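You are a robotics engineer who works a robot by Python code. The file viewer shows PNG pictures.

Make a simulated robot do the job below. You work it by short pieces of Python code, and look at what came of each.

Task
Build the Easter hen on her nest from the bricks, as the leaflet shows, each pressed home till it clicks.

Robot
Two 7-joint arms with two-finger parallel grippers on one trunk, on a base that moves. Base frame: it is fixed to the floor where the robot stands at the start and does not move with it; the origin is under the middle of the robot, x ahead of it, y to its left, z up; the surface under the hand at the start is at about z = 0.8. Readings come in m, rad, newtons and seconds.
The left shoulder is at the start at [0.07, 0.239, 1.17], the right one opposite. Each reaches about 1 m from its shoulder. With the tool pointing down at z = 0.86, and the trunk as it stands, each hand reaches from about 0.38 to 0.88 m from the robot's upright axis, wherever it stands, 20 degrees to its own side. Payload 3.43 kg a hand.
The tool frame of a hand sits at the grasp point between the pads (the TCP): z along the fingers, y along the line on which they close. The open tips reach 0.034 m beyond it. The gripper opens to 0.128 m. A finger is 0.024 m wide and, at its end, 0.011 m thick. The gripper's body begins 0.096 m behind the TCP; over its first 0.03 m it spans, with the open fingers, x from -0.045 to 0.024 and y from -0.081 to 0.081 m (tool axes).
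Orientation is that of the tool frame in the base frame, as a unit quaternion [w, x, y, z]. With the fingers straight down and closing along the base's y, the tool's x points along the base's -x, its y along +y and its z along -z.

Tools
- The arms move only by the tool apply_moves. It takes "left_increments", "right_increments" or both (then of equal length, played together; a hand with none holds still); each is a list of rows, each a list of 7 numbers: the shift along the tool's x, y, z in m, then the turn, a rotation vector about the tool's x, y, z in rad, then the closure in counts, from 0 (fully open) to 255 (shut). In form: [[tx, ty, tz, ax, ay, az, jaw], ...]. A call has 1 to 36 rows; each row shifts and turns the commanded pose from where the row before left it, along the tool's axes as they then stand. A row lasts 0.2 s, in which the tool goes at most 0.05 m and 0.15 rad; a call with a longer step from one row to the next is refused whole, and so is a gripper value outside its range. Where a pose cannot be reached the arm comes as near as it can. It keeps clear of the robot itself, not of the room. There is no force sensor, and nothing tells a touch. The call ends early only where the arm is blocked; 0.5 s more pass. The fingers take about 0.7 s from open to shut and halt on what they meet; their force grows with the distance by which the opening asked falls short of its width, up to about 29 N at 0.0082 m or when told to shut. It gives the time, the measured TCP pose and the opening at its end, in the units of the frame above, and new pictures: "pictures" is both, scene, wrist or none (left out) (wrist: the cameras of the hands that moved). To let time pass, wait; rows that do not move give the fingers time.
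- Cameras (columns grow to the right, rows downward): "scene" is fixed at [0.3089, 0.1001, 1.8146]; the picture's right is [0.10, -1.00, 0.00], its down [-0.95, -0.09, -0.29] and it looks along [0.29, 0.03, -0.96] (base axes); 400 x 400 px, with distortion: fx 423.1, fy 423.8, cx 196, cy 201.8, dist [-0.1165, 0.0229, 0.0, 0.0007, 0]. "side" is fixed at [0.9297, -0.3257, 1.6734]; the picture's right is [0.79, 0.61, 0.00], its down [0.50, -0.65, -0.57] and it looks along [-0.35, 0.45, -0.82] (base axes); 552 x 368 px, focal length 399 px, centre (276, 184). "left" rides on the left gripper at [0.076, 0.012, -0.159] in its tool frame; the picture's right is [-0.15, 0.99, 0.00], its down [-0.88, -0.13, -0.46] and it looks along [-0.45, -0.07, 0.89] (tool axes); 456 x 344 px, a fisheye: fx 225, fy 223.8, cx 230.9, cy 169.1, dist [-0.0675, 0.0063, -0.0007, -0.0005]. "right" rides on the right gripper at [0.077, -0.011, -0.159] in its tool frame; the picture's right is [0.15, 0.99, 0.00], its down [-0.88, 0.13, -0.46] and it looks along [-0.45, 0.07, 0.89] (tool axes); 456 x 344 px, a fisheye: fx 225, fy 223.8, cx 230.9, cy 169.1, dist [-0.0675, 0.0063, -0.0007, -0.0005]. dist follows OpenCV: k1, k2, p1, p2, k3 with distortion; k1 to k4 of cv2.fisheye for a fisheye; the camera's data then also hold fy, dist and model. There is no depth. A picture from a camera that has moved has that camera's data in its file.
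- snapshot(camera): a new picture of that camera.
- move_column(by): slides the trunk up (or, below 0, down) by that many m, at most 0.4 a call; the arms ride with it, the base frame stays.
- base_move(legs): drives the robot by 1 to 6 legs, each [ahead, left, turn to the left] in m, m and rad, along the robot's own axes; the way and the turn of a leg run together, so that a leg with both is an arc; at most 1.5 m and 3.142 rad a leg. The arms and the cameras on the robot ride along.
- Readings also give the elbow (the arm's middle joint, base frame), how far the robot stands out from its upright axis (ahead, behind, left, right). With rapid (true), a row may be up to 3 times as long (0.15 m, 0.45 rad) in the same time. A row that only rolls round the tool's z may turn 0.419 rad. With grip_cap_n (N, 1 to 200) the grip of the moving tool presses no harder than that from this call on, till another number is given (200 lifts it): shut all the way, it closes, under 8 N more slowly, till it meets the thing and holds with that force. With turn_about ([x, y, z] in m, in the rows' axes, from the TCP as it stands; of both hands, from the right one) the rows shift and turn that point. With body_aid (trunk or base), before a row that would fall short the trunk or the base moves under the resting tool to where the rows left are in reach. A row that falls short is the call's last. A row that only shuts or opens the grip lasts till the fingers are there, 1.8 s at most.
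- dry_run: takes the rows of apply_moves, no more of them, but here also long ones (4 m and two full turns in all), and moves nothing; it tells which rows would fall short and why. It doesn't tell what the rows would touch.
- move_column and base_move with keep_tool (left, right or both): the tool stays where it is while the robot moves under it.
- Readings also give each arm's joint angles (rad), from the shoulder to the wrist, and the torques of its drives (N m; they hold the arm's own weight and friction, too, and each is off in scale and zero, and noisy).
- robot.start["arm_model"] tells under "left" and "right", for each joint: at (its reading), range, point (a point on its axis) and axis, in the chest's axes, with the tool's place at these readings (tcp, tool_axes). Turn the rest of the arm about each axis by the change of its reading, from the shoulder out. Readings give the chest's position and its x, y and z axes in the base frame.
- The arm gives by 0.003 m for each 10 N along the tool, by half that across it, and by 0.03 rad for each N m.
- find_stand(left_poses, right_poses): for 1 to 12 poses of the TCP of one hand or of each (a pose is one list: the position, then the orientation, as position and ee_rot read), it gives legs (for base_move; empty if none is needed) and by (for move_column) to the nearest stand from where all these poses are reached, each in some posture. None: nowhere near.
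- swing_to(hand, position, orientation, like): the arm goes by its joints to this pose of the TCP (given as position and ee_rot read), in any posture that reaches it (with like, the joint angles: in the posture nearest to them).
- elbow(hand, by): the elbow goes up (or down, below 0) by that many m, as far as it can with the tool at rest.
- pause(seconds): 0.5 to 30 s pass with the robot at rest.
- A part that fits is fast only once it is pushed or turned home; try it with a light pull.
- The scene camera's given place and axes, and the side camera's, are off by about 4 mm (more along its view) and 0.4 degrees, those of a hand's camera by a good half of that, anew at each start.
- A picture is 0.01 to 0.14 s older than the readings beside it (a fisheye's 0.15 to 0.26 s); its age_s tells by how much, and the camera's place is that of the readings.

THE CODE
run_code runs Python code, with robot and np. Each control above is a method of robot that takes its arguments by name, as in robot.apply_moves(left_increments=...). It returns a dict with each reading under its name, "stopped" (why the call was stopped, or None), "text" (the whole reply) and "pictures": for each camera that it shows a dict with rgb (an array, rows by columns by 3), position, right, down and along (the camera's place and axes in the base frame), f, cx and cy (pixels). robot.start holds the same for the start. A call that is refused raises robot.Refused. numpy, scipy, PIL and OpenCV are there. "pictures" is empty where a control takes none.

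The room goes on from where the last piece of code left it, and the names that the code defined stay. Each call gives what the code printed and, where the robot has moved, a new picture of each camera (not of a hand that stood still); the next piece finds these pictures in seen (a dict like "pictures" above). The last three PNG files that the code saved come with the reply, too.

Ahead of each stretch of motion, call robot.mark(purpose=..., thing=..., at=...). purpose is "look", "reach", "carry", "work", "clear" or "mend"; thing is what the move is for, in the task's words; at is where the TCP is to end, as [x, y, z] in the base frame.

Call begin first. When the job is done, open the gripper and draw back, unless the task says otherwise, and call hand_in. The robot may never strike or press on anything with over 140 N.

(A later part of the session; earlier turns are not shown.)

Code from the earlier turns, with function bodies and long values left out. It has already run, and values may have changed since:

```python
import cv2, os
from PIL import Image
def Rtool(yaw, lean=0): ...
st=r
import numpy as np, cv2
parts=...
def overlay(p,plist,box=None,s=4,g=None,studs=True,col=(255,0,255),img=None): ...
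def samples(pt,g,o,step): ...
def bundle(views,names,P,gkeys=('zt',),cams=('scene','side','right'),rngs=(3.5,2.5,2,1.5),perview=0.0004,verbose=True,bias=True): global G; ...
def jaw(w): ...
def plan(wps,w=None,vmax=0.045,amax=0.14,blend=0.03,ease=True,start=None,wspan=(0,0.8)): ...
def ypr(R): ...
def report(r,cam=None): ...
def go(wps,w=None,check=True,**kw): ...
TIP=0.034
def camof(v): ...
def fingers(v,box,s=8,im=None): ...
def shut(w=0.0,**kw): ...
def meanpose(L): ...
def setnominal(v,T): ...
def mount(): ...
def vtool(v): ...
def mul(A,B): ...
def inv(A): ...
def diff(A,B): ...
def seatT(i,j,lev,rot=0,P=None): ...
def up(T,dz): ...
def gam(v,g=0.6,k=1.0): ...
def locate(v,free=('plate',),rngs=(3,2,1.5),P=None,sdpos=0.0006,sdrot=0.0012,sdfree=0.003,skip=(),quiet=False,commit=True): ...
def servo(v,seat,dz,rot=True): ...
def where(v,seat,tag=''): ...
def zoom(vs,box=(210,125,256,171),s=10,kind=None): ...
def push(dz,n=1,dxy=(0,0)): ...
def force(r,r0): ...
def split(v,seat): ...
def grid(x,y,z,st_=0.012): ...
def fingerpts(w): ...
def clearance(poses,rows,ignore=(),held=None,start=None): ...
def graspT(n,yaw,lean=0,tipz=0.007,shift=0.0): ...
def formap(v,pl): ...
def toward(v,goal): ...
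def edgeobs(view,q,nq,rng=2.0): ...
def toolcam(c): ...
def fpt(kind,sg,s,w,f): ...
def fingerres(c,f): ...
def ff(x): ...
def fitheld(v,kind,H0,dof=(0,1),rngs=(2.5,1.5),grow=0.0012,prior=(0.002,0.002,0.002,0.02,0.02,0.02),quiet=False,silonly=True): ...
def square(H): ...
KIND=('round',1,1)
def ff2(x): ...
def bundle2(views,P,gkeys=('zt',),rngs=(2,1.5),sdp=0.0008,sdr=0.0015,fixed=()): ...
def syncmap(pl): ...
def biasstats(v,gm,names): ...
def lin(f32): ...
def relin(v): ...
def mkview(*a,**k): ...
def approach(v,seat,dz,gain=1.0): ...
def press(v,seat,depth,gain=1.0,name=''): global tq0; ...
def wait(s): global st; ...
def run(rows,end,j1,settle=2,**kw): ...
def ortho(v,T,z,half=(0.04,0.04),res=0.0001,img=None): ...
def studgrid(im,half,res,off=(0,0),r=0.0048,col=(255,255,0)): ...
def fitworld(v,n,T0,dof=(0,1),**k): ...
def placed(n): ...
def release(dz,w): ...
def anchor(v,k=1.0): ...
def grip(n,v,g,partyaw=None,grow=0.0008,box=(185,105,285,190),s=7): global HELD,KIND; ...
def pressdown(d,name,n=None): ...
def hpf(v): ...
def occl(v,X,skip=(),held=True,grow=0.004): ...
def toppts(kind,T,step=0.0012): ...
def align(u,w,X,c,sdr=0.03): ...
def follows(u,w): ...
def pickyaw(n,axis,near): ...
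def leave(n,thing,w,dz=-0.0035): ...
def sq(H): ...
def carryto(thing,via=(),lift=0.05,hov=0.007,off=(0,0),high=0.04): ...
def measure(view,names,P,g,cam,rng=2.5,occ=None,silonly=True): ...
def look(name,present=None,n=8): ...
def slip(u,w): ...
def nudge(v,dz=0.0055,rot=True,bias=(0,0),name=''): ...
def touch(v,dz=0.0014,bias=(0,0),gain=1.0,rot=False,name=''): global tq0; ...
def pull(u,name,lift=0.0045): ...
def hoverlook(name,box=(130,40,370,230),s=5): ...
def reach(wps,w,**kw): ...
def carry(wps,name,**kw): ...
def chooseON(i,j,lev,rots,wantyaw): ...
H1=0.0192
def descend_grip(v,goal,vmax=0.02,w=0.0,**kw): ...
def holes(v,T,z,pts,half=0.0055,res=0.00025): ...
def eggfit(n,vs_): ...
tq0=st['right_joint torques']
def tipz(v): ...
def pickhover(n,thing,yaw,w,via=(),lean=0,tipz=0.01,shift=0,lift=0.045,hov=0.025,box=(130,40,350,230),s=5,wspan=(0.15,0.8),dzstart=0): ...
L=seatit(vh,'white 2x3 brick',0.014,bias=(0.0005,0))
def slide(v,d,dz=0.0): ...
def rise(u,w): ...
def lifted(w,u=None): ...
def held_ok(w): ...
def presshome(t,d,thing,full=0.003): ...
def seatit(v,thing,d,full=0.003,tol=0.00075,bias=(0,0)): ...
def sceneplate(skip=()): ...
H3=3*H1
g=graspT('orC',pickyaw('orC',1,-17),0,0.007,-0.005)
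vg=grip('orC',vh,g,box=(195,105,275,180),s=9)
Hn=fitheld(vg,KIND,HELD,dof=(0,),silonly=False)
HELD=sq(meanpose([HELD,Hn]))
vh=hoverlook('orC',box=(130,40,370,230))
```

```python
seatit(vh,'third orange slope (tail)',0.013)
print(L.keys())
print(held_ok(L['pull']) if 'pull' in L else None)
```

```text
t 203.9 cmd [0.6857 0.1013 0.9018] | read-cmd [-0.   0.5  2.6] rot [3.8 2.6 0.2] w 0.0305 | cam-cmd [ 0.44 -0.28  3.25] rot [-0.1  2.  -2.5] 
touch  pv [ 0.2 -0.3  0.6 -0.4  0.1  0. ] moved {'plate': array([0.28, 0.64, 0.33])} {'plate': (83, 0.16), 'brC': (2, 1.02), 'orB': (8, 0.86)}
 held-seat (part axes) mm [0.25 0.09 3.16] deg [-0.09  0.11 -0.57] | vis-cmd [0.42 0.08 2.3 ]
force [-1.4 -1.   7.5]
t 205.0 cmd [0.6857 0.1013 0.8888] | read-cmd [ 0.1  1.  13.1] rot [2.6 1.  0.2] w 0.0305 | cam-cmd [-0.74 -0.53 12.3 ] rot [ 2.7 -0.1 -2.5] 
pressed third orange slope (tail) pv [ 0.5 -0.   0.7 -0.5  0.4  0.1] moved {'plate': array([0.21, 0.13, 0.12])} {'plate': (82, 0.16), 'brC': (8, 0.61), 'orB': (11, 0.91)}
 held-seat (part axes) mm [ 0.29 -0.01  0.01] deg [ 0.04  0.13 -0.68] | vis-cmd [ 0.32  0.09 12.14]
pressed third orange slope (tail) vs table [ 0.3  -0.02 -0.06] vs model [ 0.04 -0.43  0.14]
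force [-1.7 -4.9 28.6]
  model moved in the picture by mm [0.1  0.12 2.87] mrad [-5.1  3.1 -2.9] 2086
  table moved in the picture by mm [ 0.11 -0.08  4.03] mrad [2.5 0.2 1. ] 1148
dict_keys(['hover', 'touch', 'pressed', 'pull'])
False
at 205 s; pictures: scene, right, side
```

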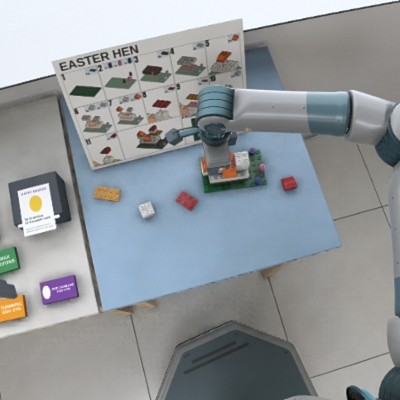

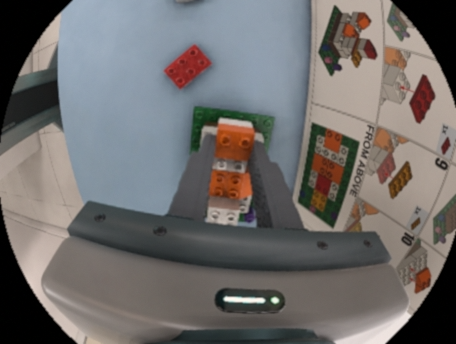

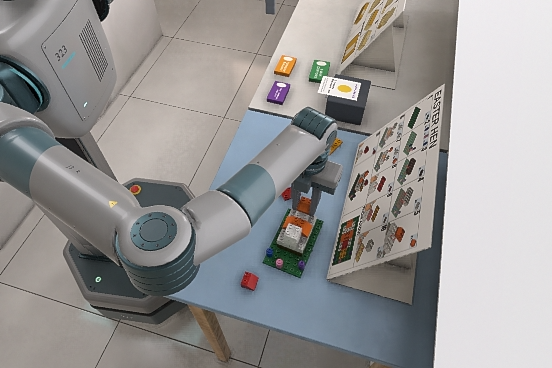

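```python
w=pull(L['pressed'],'third orange slope (tail)',0.0035); L['pull']=w
print('rise',round(rise(L['pressed'],w)*1000,2), held_ok(w))
a=Image.fromarray(L['pressed']['rgb'][95:235,170:300]).resize((650,700),Image.BICUBIC); b=Image.fromarray(w['rgb'][95:235,170:300]).resize((650,700),Image.BICUBIC)
Image.fromarray(np.hstack([np.array(a),np.array(b)])).save('a.png')
```

```text
t 206.0 cmd [0.6857 0.1013 0.9033] | read-cmd [-0.6  1.4 -2.5] rot [ 5.   4.1 -1.4] w 0.0305 | cam-cmd [ 0.32  0.34 -1.44] rot [ 1.5  4.3 -3.2] 
force [ 0.6  1.3 -1.5]
  model moved in the picture by mm [-0.06 -0.11 -0.02] mrad [ 3.1 -2.6 -1. ] 2051
  table moved in the picture by mm [-3.24  0.33  5.58] mrad [ -5.4 -58.4   2.9] 1148
rise -0.17 False
at 206 s; pictures: scene, side, a.png
```

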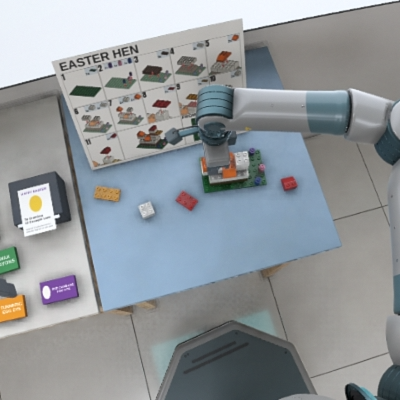

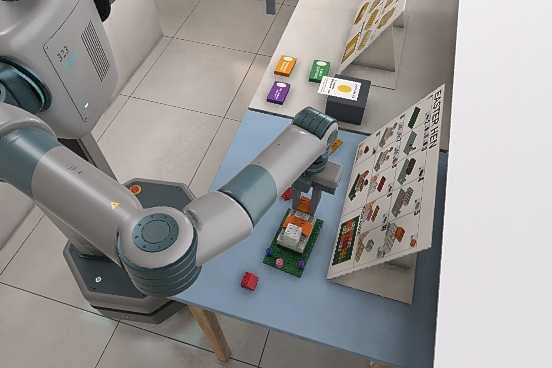

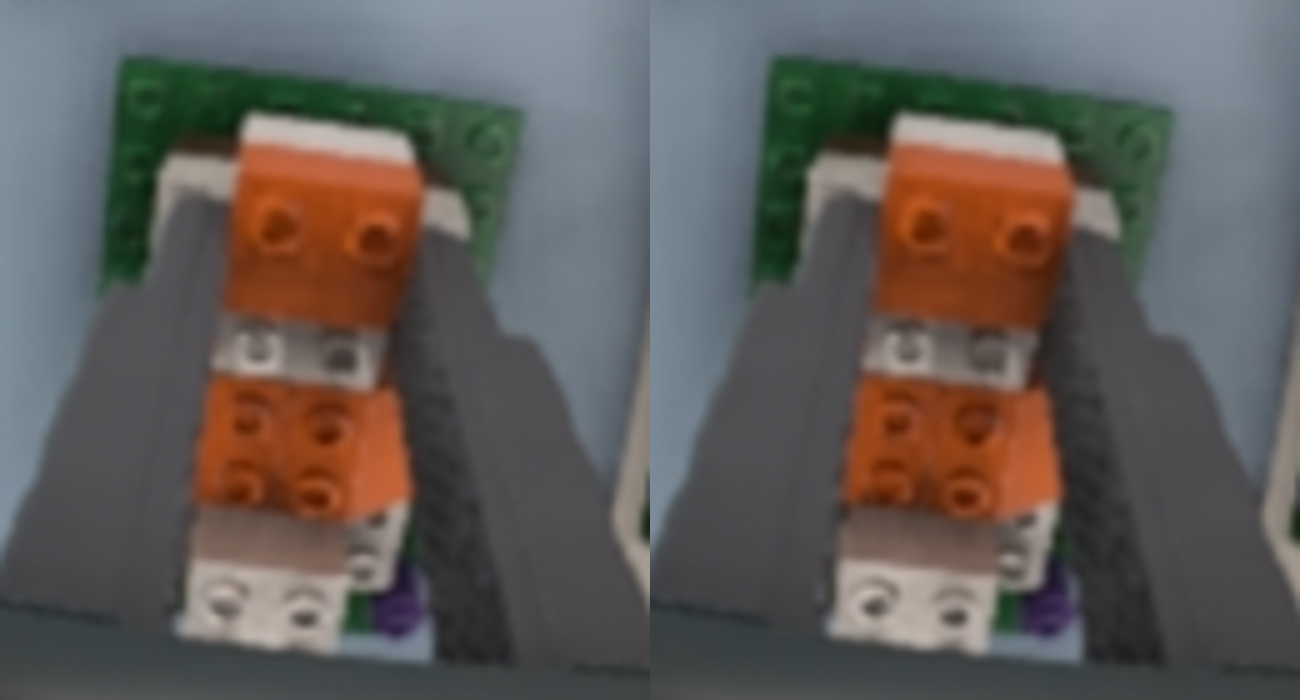

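```python
u=L['pressed']
r=push(0.003,1); w=look('pull2 tail'); print('force',force(r,tq0)); w['o']=follows(u,w); L['pull']=w
print('rise',round(rise(u,w)*1000,2), held_ok(w))
a=Image.fromarray(u['rgb'][20:235,130:340]).resize((840,860),Image.BICUBIC); b=Image.fromarray(w['rgb'][20:235,130:340]).resize((840,860),Image.BICUBIC)
Image.fromarray(np.hstack([np.array(a),np.array(b)])).save('a.png')
```

```text
t 207.0 cmd [0.6857 0.1013 0.9063] | read-cmd [ 1.1  0.3 -0. ] rot [ 5.   4.1 -1.4] w 0.0305 | cam-cmd [-0.66 -0.08 -0.35] rot [ 2.9  4.3 -1.6] 
force [-0.1  0.2 -1.2]
  model moved in the picture by mm [-0.04  0.13 -0.09] mrad [ 2.1  0.2 -2.2] 2051
  table moved in the picture by mm [ 0.92  0.16 -4.2 ] mrad [-2.2  0.6  1.5] 1148
rise 4.63 True
at 207 s; pictures: scene, right, side, a.png
```

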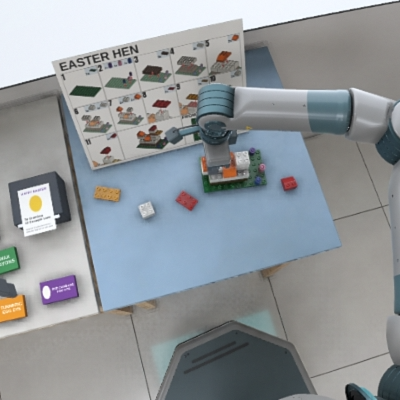

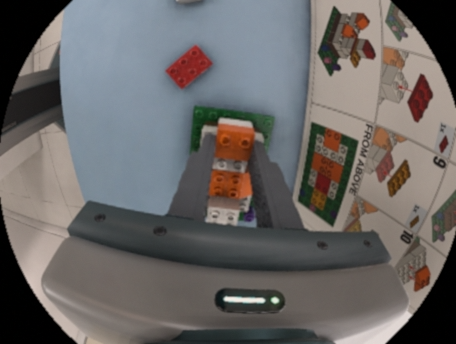

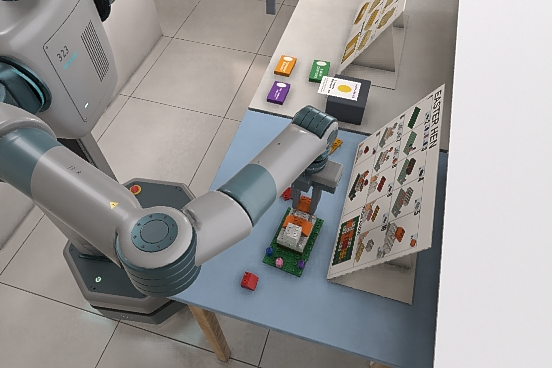

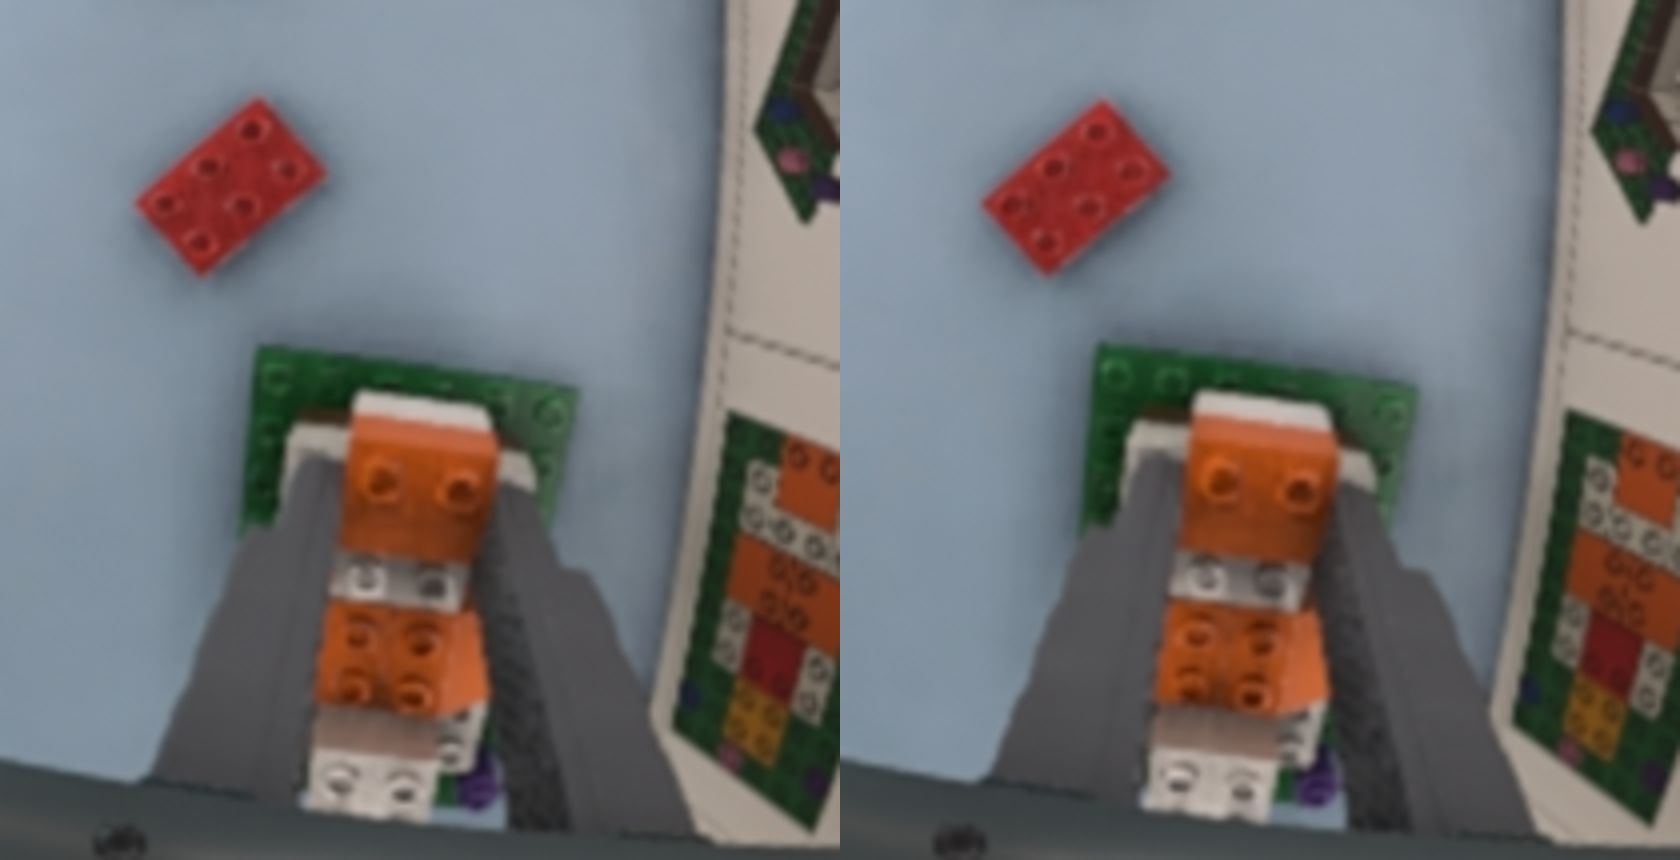

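```python
print(TIP)
assert held_ok(L['pull']); leave('orC','third orange slope (tail)',0.044,dz=-0.0055)
yaw=pickyaw('redp',1,-110); print(yaw, parts['redp'])
g=graspT('redp',yaw,0,0.003,0.007); print(g[0])
vh=pickhover('redp','red plate 2x3',yaw,0.048,tipz=0.003,shift=0.007,lift=0.03,via=[((0.635,0.14,0.925),Rtool(-100))],hov=0.022)
```

```text
0.034
t 207.6 cmd [0.6857 0.1013 0.9008] | read-cmd [ 0.2  0.1 -0.4] rot [ 5.   4.1 -1.4] w 0.0438 | cam-cmd [-0.84 -0.79 -0.21] rot [ 2.4  4.2 -2.8] 
-119.26324770377448 {'kind': ('plate', 3, 2), 'x': np.float64(0.6097666568354038), 'y': np.float64(0.15300576056144402), 'yaw': np.float64(-2.0815363490524317)}
[0.61318842 0.15911244 0.83530988]
8 {'w23': 6.7, 'orA': 14.1, 'orB': 14.7, 'orC': 2.0, 'redp': 14.1}
t 209.7 cmd [0.6132 0.1591 0.8573] | read-cmd [-0.6  2.3  1. ] rot [0.  0.  0.6] w 0.0480 | cam-cmd [0.19 1.44 0.23] rot [ 1.   0.3 -1.7] 
hover redp pv [ 0.8  0.4 -0.1 -0.5  0.2  0. ] moved {'redp': array([-0.35,  0.89, -0.11]), 'plate': array([-2.26,  1.29, -0.24])} {'plate': (93, 0.11), 'redp': (74, 0.13)}
vis-cmd [0.47 1.22 0.89] [-0.   0.2 -0.5]
at 210 s; pictures: scene, right, side, a.png
```

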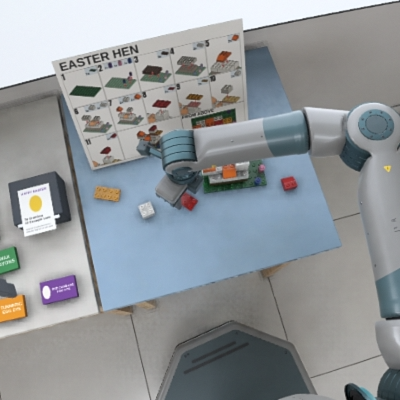

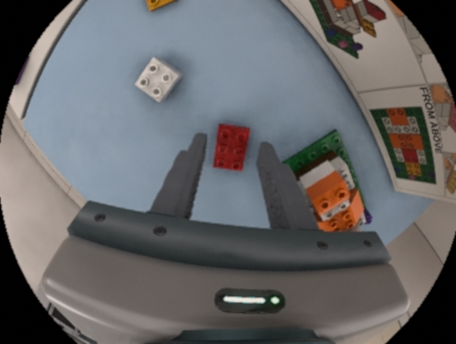

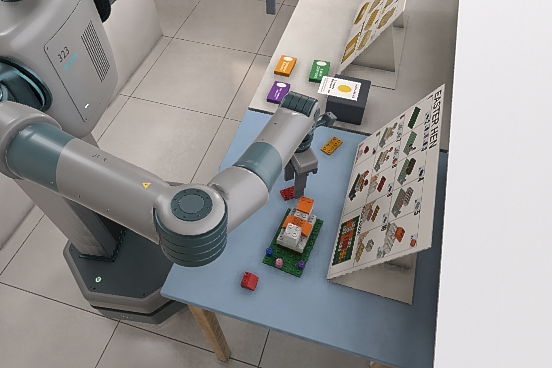

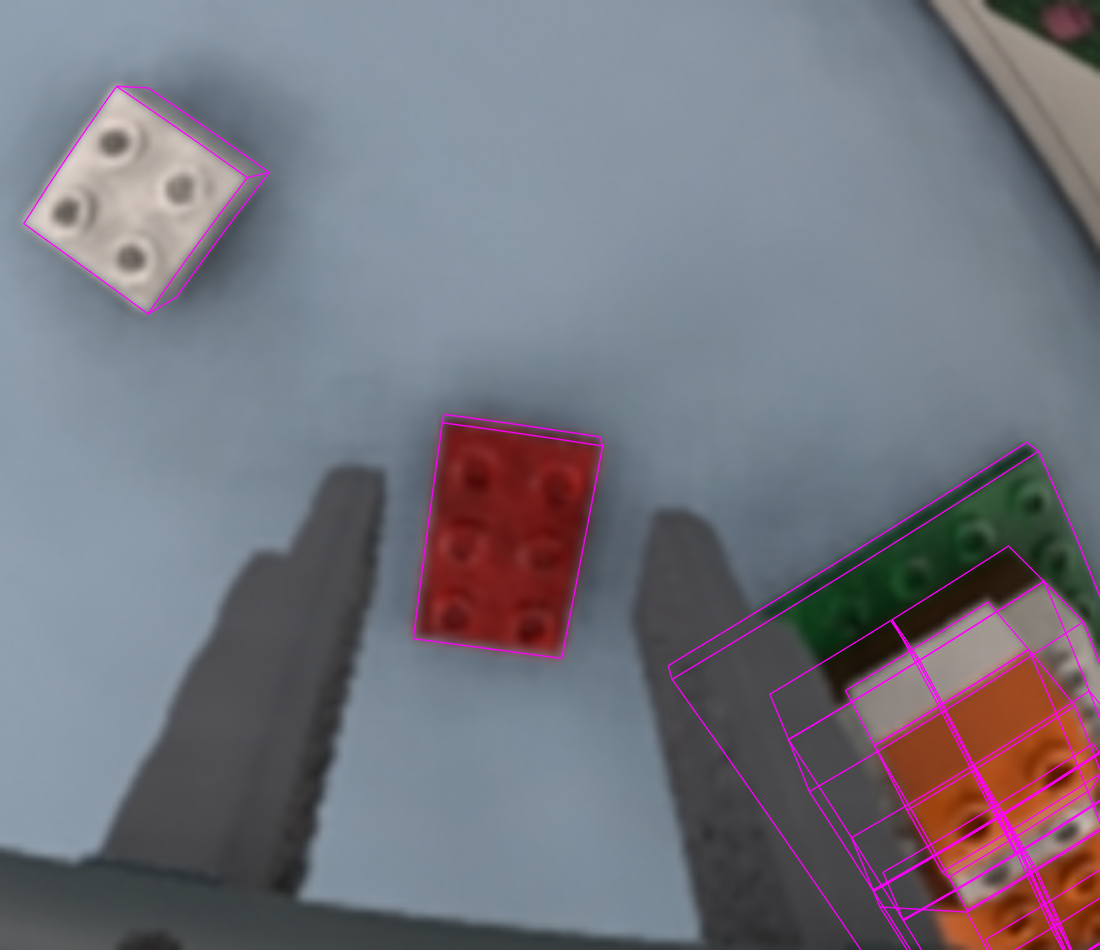

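```python
yaw=pickyaw('redp',1,-110); g=graspT('redp',yaw,0,0.003,0.007); vg=grip('redp',vh,g,box=(195,105,275,205),s=8)
print(st['right_width'], np.round(HELD[0]*1000,2))
```

```text
descent {'table': 3.0, 'redp': 7.9}
t 211.3 cmd [0.6124 0.1588 0.8344] | read-cmd [1.2 1.2 0.8] rot [-2.8  0.9  1.9] w 0.0307 | cam-cmd [-0.17  0.15  0.01] rot [-1.3  1.4  2. ] 
grip redp pv [ 0.1 -0.9  1.1  0.1  0.3 -0.2] moved {} {'brC': (3, 1.24), 'w22B': (67, 0.5)}
tool-goal [ 0.32 -0.29 -1.9 ] [-2.   0.7  2.7]
expected in tool [-6.83 -0.45 35.12]
held fit 40 res 0.13 shift mm [-0.14 -0.28  0.  ] deg [ 0.    0.   -0.13] in tool [-6.69 -0.28 35.12]
0.0307 [-6.69 -0.28 35.12]
at 211 s; pictures: scene, right, side, a.png
```

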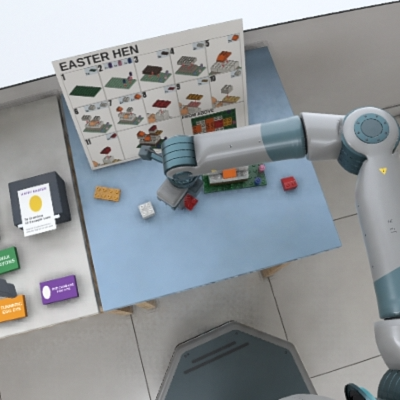

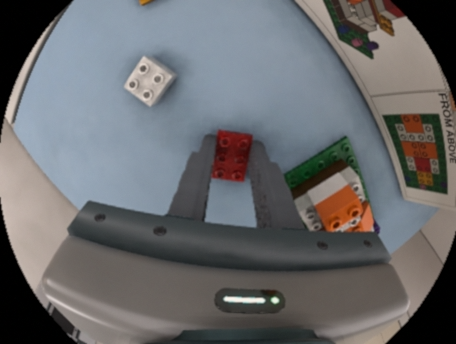

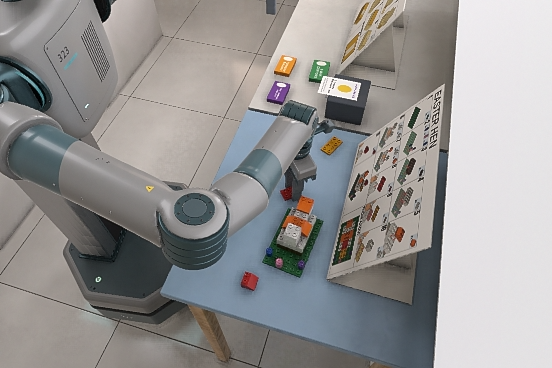

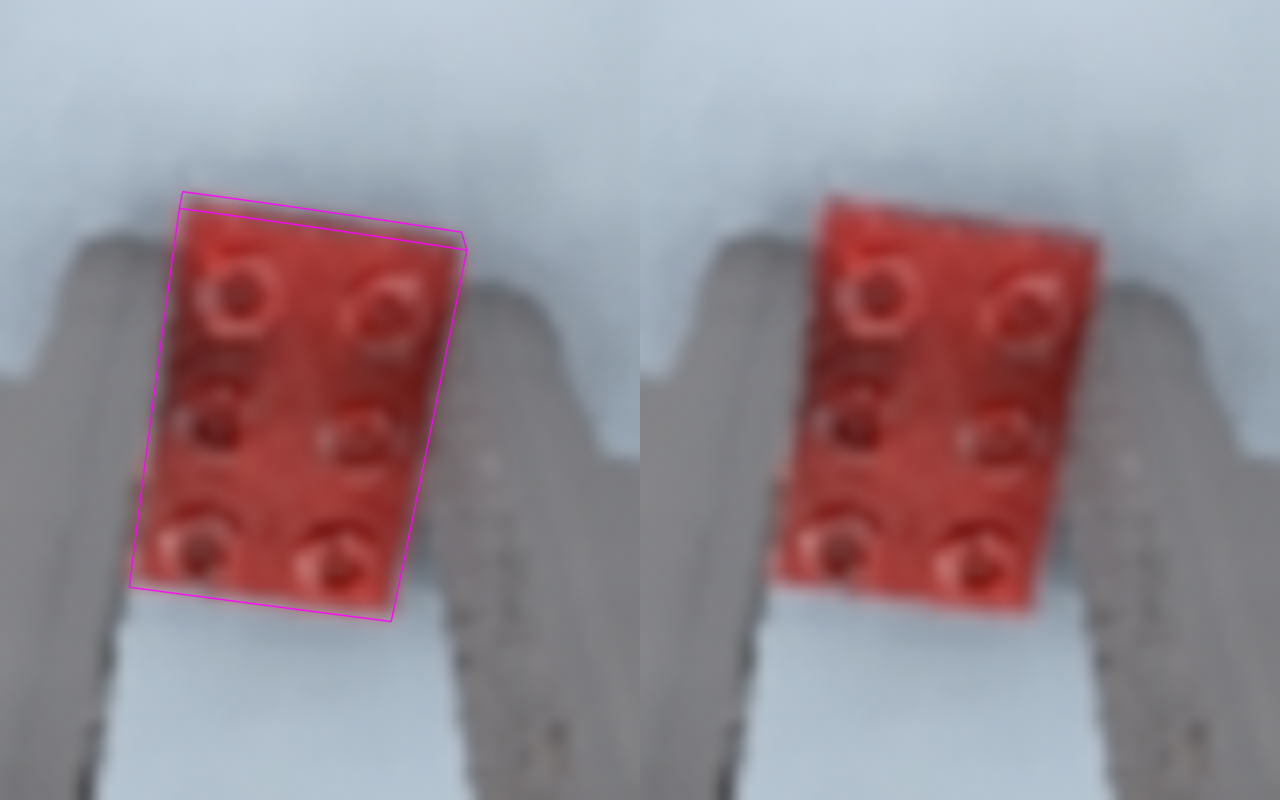

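```python
assert 0.028<st['right_width']<0.033; HELD=sq(HELD); ON=chooseON(6.0,2.5,4*H1,(0,180),-76); print(ON)
r=carryto('red plate 2x3',high=0.026,lift=0.085,hov=0.0085,via=[((0.645,0.095,0.94),Rtool(-98))]); vh=hoverlook('redp')
```

```text
(6.0, 2.5, 0.0768, 0)
[0.70284032 0.03006658 0.91661418] [-75.58  -0.12   0.  ]
9 {'table': 9.5, 'w22C': 4.0, 'orC': 9.3}
t 213.6 cmd [0.7028 0.0301 0.9251] | read-cmd [-0.  -1.2 -0.8] rot [1.6 3.3 2.1] w 0.0307 | cam-cmd [-0.17 -0.3  -1.72] rot [-0.5  3.4 -0.2] 
hover redp pv [-0.   0.3 -0.8  0.2  0.3  0.2] moved {'plate': array([ 0.68, -0.59, -0.15])} {'plate': (133, 0.12)}
 held-seat (part axes) mm [-0.23 -0.83  8.04] deg [-0.16  0.1   0.2 ] | vis-cmd [-0.13 -0.62 -0.45]
at 214 s; pictures: scene, right, side, a.png
```

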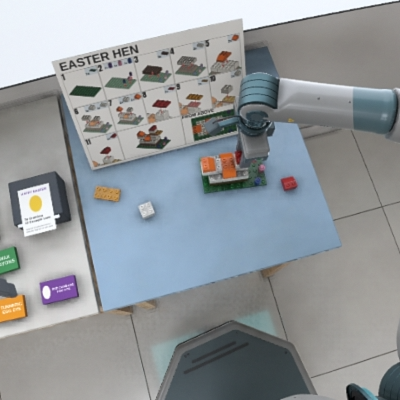

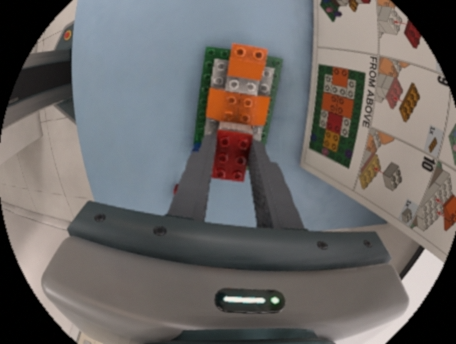

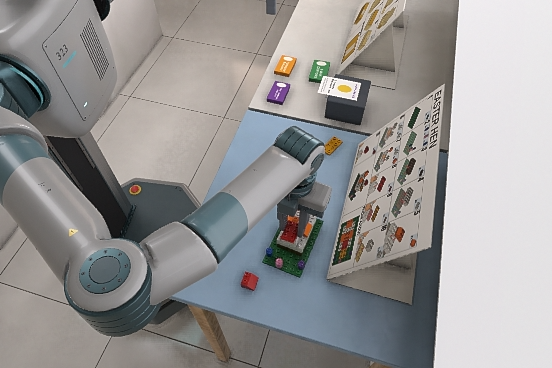

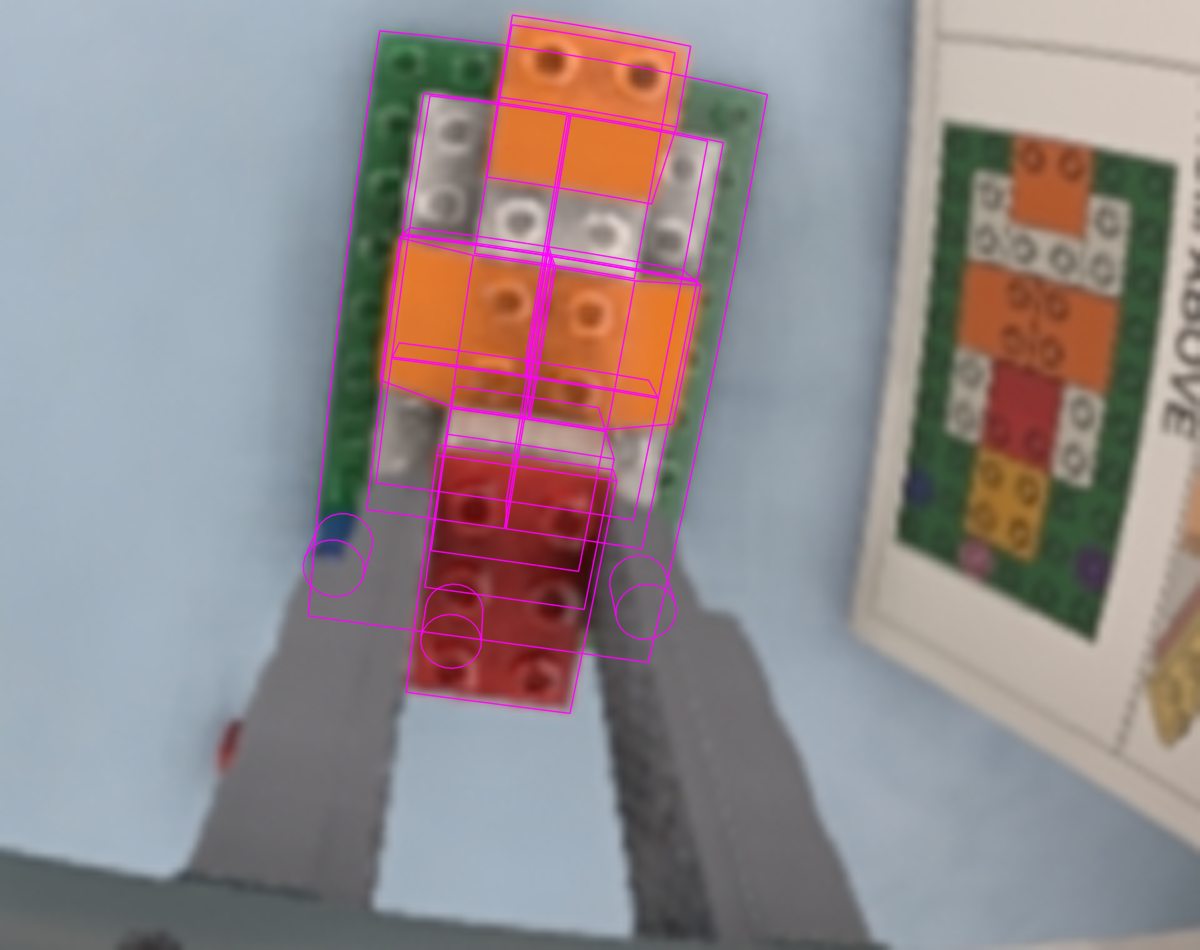

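```python
seatit(vh,'red plate 2x3',0.013)
print(L.keys()); print(held_ok(L.get('pull')))
```

```text
t 214.9 cmd [0.7036 0.03   0.9191] | read-cmd [-0.4 -1.   3.4] rot [ 2.9  4.9 -2.3] w 0.0307 | cam-cmd [ 0.43 -1.4   4.33] rot [ 1.6  4.5 -1.8] 
touch  pv [ 0.1 -0.6  1.1  0.1  0.9  0.4] moved {'plate': array([-0.53, -0.83, -0.18])} {'plate': (134, 0.13)}
 held-seat (part axes) mm [-0.24  0.89  5.  ] deg [-0.18  0.2   0.21] | vis-cmd [ 0.18 -1.07  2.56]
force [-1.6 -5.1  7.7]
dict_keys(['hover', 'touch'])
False
at 215 s; pictures: scene, side
```

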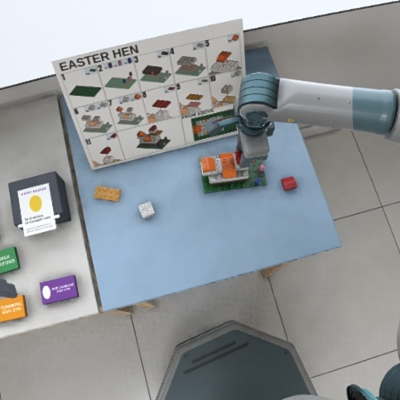

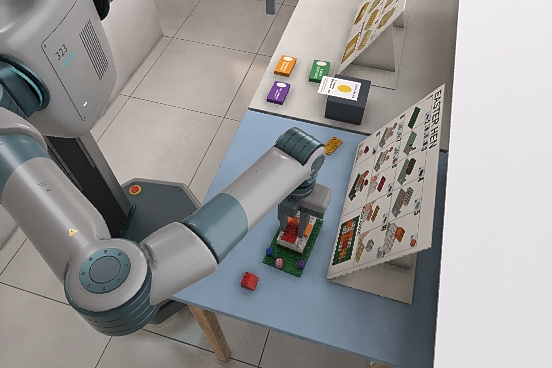

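```python
t=L['touch']
Image.fromarray(np.hstack([overlay(camof(t),[parts['w22C'],dict(kind=KIND,T=mul(vtool(t),HELD))],(200,100,275,195),8,studs=False,img=gam(t,0.8,1.15)),overlay(camof(t),[],(200,100,275,195),8,img=gam(t,0.8,1.15))])).save('a.png')
H=fitheld(t,KIND,HELD,dof=(0,1,5),grow=0.0008); print(np.round(HELD[0]*1000,2))
```

```text
held fit 40 res 0.20 shift mm [-0.31 -0.38  0.  ] deg [0.   0.   0.49] in tool [-6.38 -0.63 35.12]
[-6.69 -0.25 35.12]
at 215 s; pictures: a.png
```

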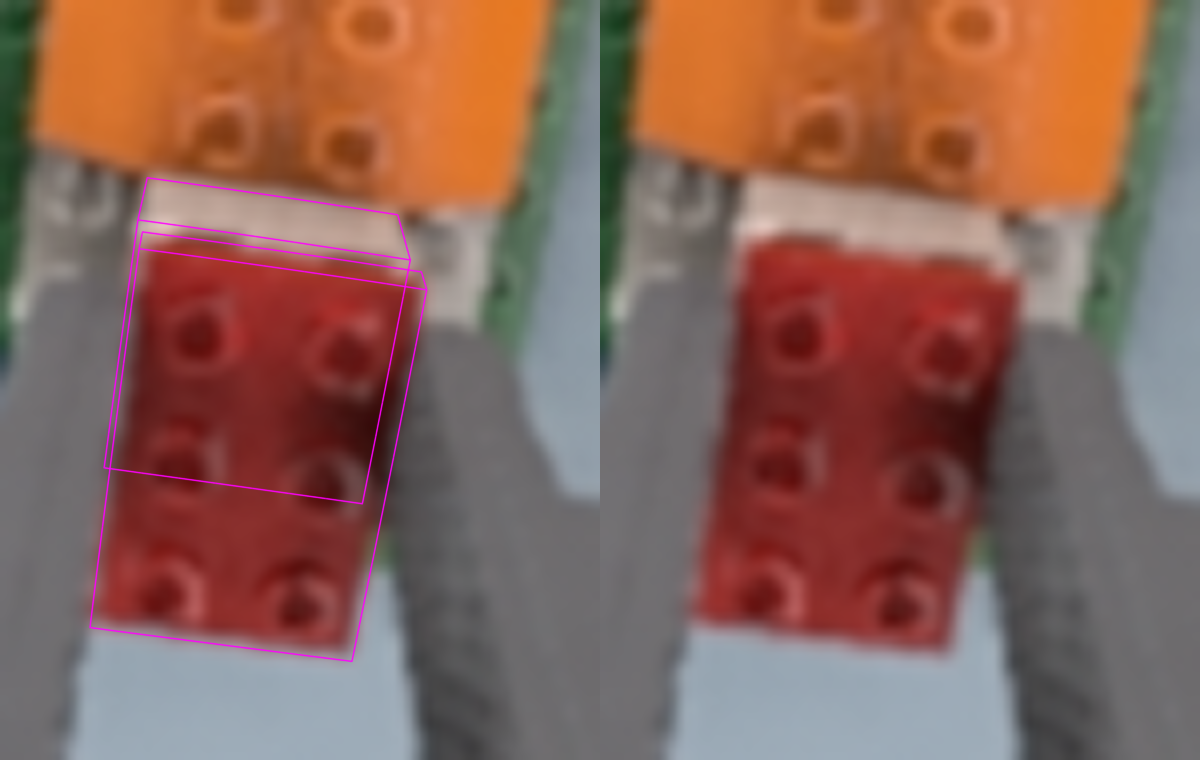

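```python
vs=slide(L['touch'],(0.0003,-0.0012),dz=0.0010); o=follows(L['touch'],vs)
```

```text
t 215.8 cmd [0.7025 0.0295 0.9201] | read-cmd [1.2 1.4 0.8] rot [ 3.2  2.1 -2.3] w 0.0307 | cam-cmd [ 1.62 -0.95  1.38] rot [ 1.4 -0.1 -2.2] 
slid pv [-0.1 -0.3  0.6  0.1 -0.   0. ] moved {'plate': array([1.03, 0.82, 0.01])} {'plate': (132, 0.13), 'w24A': (4, 0.57)}
 held-seat (part axes) mm [-0.31 -0.05  3.91] deg [-0.02  0.15  0.18] | vis-cmd [1.29 0.18 0.46]
force [ 0.9 -0.6  3.4]
  model moved in the picture by mm [0.84 0.15 1.  ] mrad [ 0.7 -0.3  0.7] 5740
at 216 s; pictures: scene, side
```

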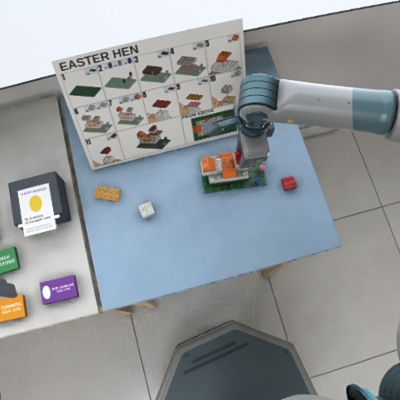

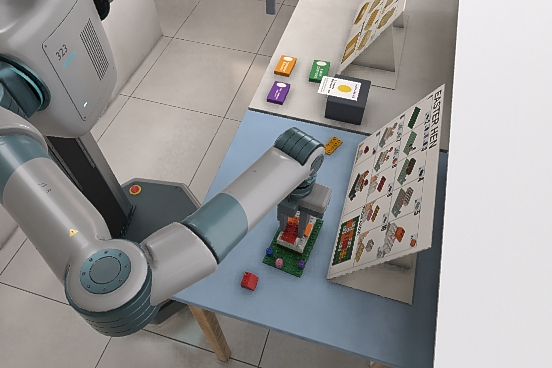

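```python
def presshome(t,d,thing,full=0.003):
    u=pressdown(d,thing); o=follows(t,u); u['travel']=o['model'][2]; L['pressed']=u
    if u['e'][2]<0.0009 and u['travel']>full:
        w=pull(u,thing,0.0045); print('rise',round(rise(u,w)*1000,2)); return u,w
    return u,None
L['pressed'],L['pull']=presshome(vs,0.0145,'red plate 2x3',0.0028); print(held_ok(L['pull']))
```

```text
t 216.9 cmd [0.7025 0.0295 0.9056] | read-cmd [-0.1  1.1 13.3] rot [ 5.2 -1.9 -3.5] w 0.0307 | cam-cmd [ 0.26 -1.06 11.79] rot [ 5.  -2.3 -1.1] 
pressed red plate 2x3 pv [ 0.1 -0.3  0.7 -0.1  0.7  0.3] moved {'plate': array([-0.94, -0.04, -0.02])} {'plate': (130, 0.14)}
 held-seat (part axes) mm [-0.33  0.01  0.75] deg [0.23 0.25 0.2 ] | vis-cmd [ 0.26  0.08 11.81]
Traceback (most recent call last):
  File "code120", line 2, in presshome
    u=pressdown(d,thing); o=follows(t,u); u['travel']=o['model'][2]; L['pressed']=u
  File "code49", line 3, in pressdown
    r=push(-d,n or int(np.ceil(d/0.005))); u=look('pressed '+name); locate(u); e,_=where(u,seatT(*ON)); split(u,seatT(*ON)); u['F']=force(r,tq0); print('force',u['F']); u['e']=e; return u
                                                                                                        ~~~~~^^^^^^^^^^^^^^
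  File "code25", line 9, in split
    locate(v,free=(),skip=model,quiet=True,commit=False); out.append(seat[1].T@(mul(vtool(v),HELD)[0]-seat[0])); pvt=v['pv'].copy()
    ~~~~~~^^^^^^^^^^^^^^^^^^^^^^^^^^^^^^^^^^^^^^^^^^^^^^
  File "code20", line 19, in locate
    d={k:np.array(e) for k,e in d.items()}; A=np.concatenate(list(d.values())); Vs={n:geom(P[n]['kind'],G)[0] for n in d}
                                              ~~~~~~~~~~~~~~^^^^^^^^^^^^^^^^^^
ValueError: need at least one array to concatenate
at 217 s; pictures: scene, right, side
```

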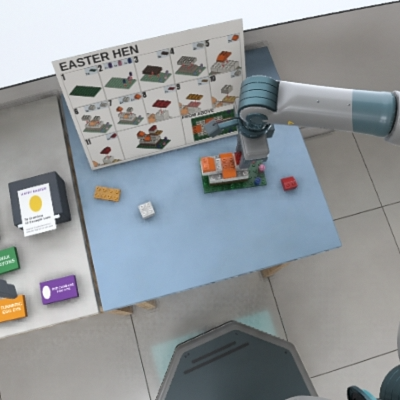

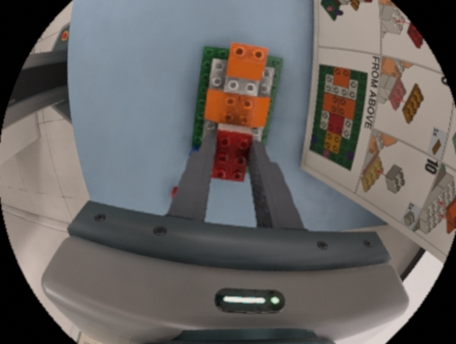

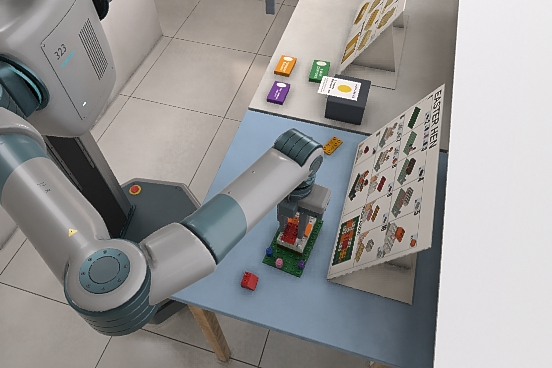

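```python
def split(v,seat):
    model=[n for n in parts if n=='plate' or 'on' in parts[n]]; pv=v['pv'].copy()
    locate(v,free=(),skip=[n for n in parts if n not in model],quiet=True,commit=False,sdpos=0.01,sdrot=0.03); o=seat[1].T@(mul(vtool(v),HELD)[0]-seat[0])
    v['pv']=pv; print(v['name'],'vs model',np.round(o*1000,2))
u=look('pressed red'); locate(u); u['e'],_=where(u,seatT(*ON)); split(u,seatT(*ON)); print(force(st,tq0) if 'right_joint torques' in st else None)
o=follows(vs,u); o2=follows(L['touch'],u); L['pressed']=u
t=u
Image.fromarray(np.hstack([overlay(camof(t),[parts['w22C'],dict(kind=KIND,T=mul(vtool(t),HELD))],(200,100,275,195),8,studs=False,img=gam(t,0.8,1.15)),overlay(camof(t),[],(200,100,275,195),8,img=gam(t,0.8,1.15))])).save('a.png')
H=fitheld(t,KIND,HELD,dof=(0,1,5),grow=0.0008)
```

```text
pressed red pv [ 0.  -0.3  0.7 -0.1  0.6  0.3] moved {'plate': array([-0.1 , -0.02, -0.  ])} {'plate': (130, 0.15)}
 held-seat (part axes) mm [-0.34  0.02  0.75] deg [0.23 0.25 0.2 ] | vis-cmd [ 0.17  0.07 11.81]
pressed red vs model [-0.34 -0.09  0.66]
[ 0.9 -6.1 27.6]
  model moved in the picture by mm [0.03 0.03 3.34] mrad [-2.   4.   0.8] 5723
  model moved in the picture by mm [0.81 0.15 4.35] mrad [-1.6  2.8  1.3] 5762
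held fit 40 res 0.16 shift mm [ 0.12 -0.1   0.  ] deg [ 0.    0.   -0.15] in tool [-6.81 -0.35 35.12]
at 217 s; pictures: a.png
```

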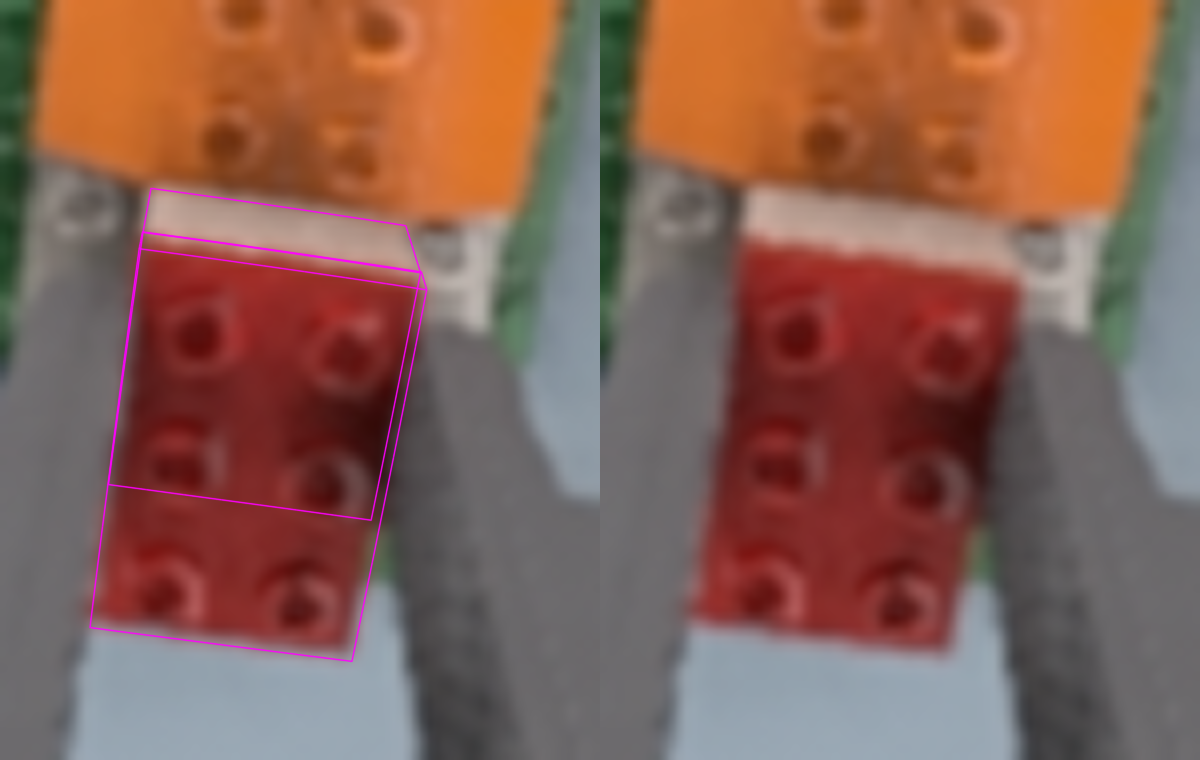

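```python
w=pull(u,'red plate 2x3',0.004); L['pull']=w; print('rise',round(rise(u,w)*1000,2),held_ok(w))
```

```text
t 218.1 cmd [0.7025 0.0295 0.9218] | read-cmd [-1.   0.  -1.5] rot [-1.2  3.  -3.5] w 0.0307 | cam-cmd [-1.61 -0.46 -1.52] rot [ 0.1  4.5 -2.2] 
force [-0.8 -2.3 -2.1]
  model moved in the picture by mm [-0.15  0.    0.  ] mrad [-0.2 -1.8 -1.6] 5657
rise 2.17 True
at 218 s; pictures: scene, side
```

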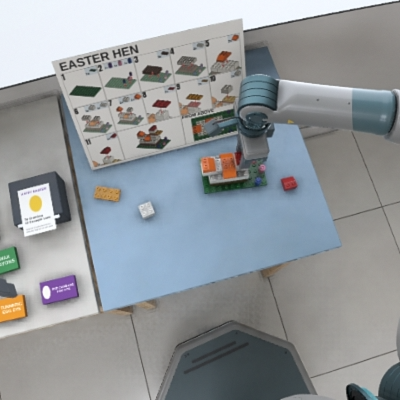

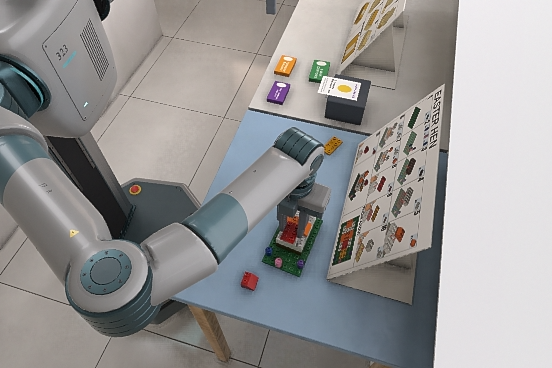

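```python
assert held_ok(L['pull']); leave('redp','red plate 2x3',0.044,dz=-0.0035)
yaw=pickyaw('yel',1,-90); print(yaw, parts['yel'])
vh=pickhover('yel','yellow plate 2x4',yaw,0.048,tipz=0.003,shift=0.010,lift=0.025,via=[((0.635,0.16,0.945),Rtool(-84))],hov=0.022)
```

```text
t 218.7 cmd [0.7025 0.0295 0.9183] | read-cmd [-1.5 -0.4 -0.2] rot [-1.2  3.  -3.5] w 0.0439 | cam-cmd [-1.36 -0.9   0.96] rot [-0.9  4.6 -1.5] 
-92.50299506791295 {'kind': ('plate', 4, 2), 'x': np.float64(0.6065545573416378), 'y': np.float64(0.3533047948681819), 'yaw': np.float64(-1.6144818318911567)}
11 {'leaflet': 36.4, 'w22C': 5.6, 'redp': 5.1, 'yel': 14.1}
t 221.4 cmd [0.607  0.3633 0.8573] | read-cmd [-3.4  0.6  0.9] rot [ 1.4  1.4 -3. ] w 0.0481 | cam-cmd [-1.5   1.25  0.9 ] rot [ 2.4  1.4 -2.8] 
hover yel pv [-0.   0.1 -0.  -0.1 -0.  -0. ] moved {'yel': array([-0.03,  1.1 , -0.41]), 'plate': array([0., 0., 0.])} {'yel': (90, 0.12)}
vis-cmd [-2.44  0.81  1.01] [ 1.8  1.4 -2.9]
at 221 s; pictures: scene, right, side, a.png
```

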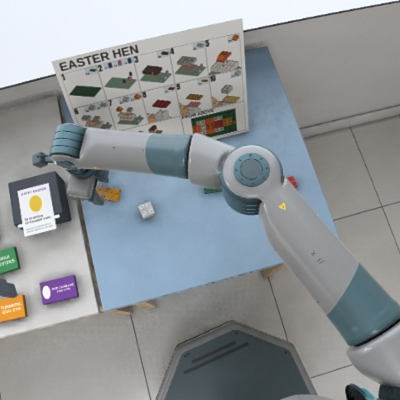

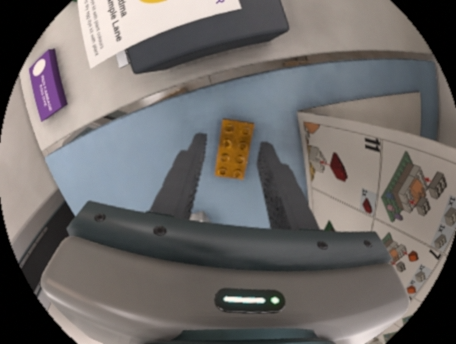

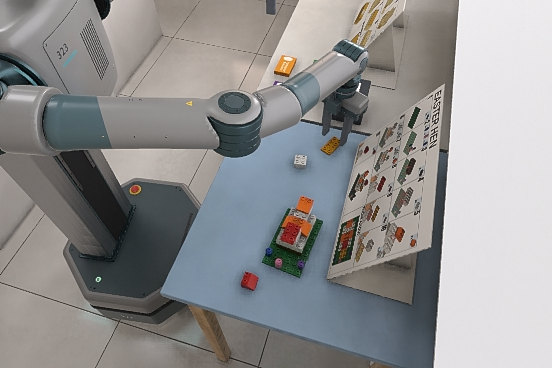

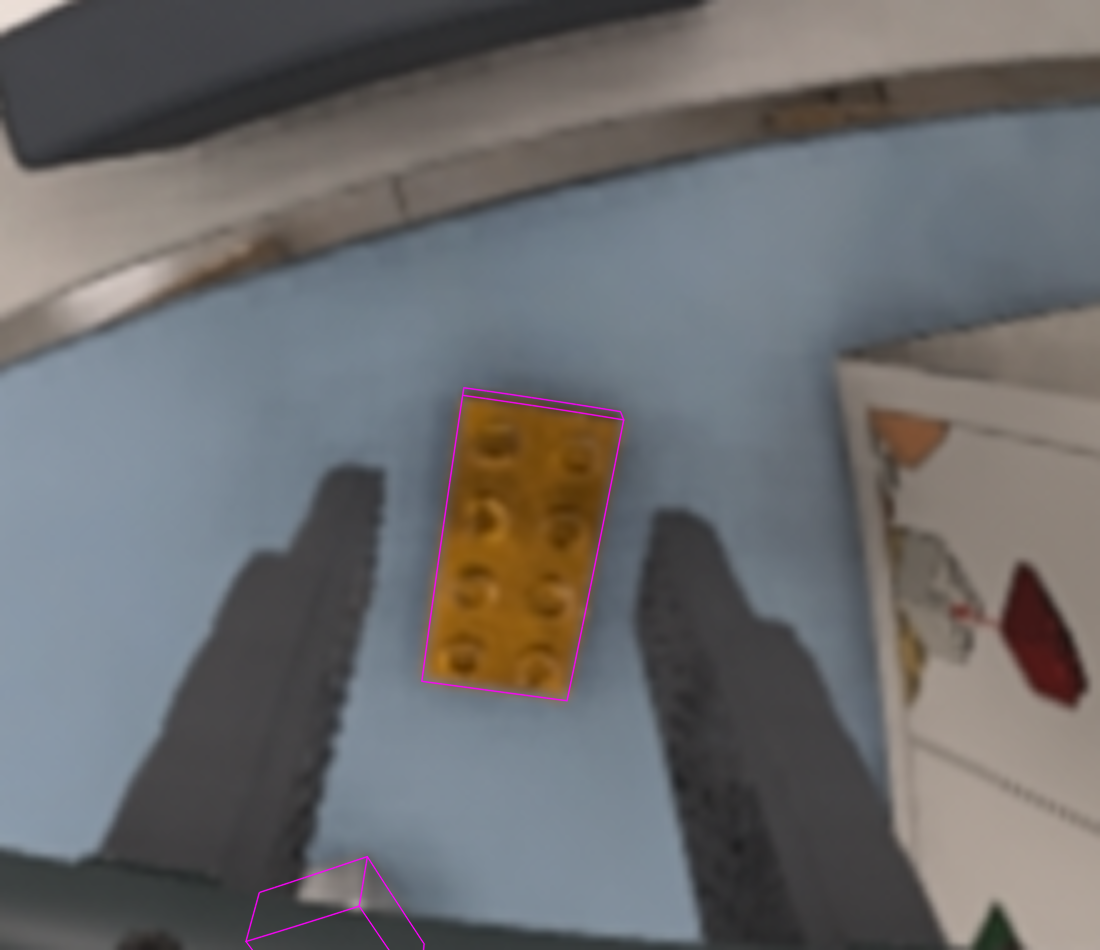

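```python
yaw=pickyaw('yel',1,-90); g=graspT('yel',yaw,0,0.0033,0.010); vg=grip('yel',vh,g,box=(195,105,275,215),s=8)
print(st['right_width'], np.round(HELD[0]*1000,2))
```

```text
descent {'leaflet': 32.4, 'table': 3.3, 'yel': 6.7}
t 223.2 cmd [0.6095 0.3635 0.8346] | read-cmd [-1.5  0.7  0.6] rot [1.8 1.4 2.6] w 0.0309 | cam-cmd [-0.79 -0.    1.84] rot [1.  3.5 1.9] 
Traceback (most recent call last):
  File "code124", line 1, in <module>
    yaw=pickyaw('yel',1,-90); g=graspT('yel',yaw,0,0.0033,0.010); vg=grip('yel',vh,g,box=(195,105,275,215),s=8)
                                                                     ~~~~^^^^^^^^^^^^^^^^^^^^^^^^^^^^^^^^^^^^^^
  File "code46", line 10, in grip
    r=descend_grip(v,g); u=look('grip '+n); locate(u,free=(),skip=(n,)); T=vtool(u); print('tool-goal',*diff(T,g))
                                            ~~~~~~^^^^^^^^^^^^^^^^^^^^^
  File "code20", line 19, in locate
    d={k:np.array(e) for k,e in d.items()}; A=np.concatenate(list(d.values())); Vs={n:geom(P[n]['kind'],G)[0] for n in d}
                                              ~~~~~~~~~~~~~~^^^^^^^^^^^^^^^^^^
ValueError: need at least one array to concatenate
at 223 s; pictures: scene, right, side
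```

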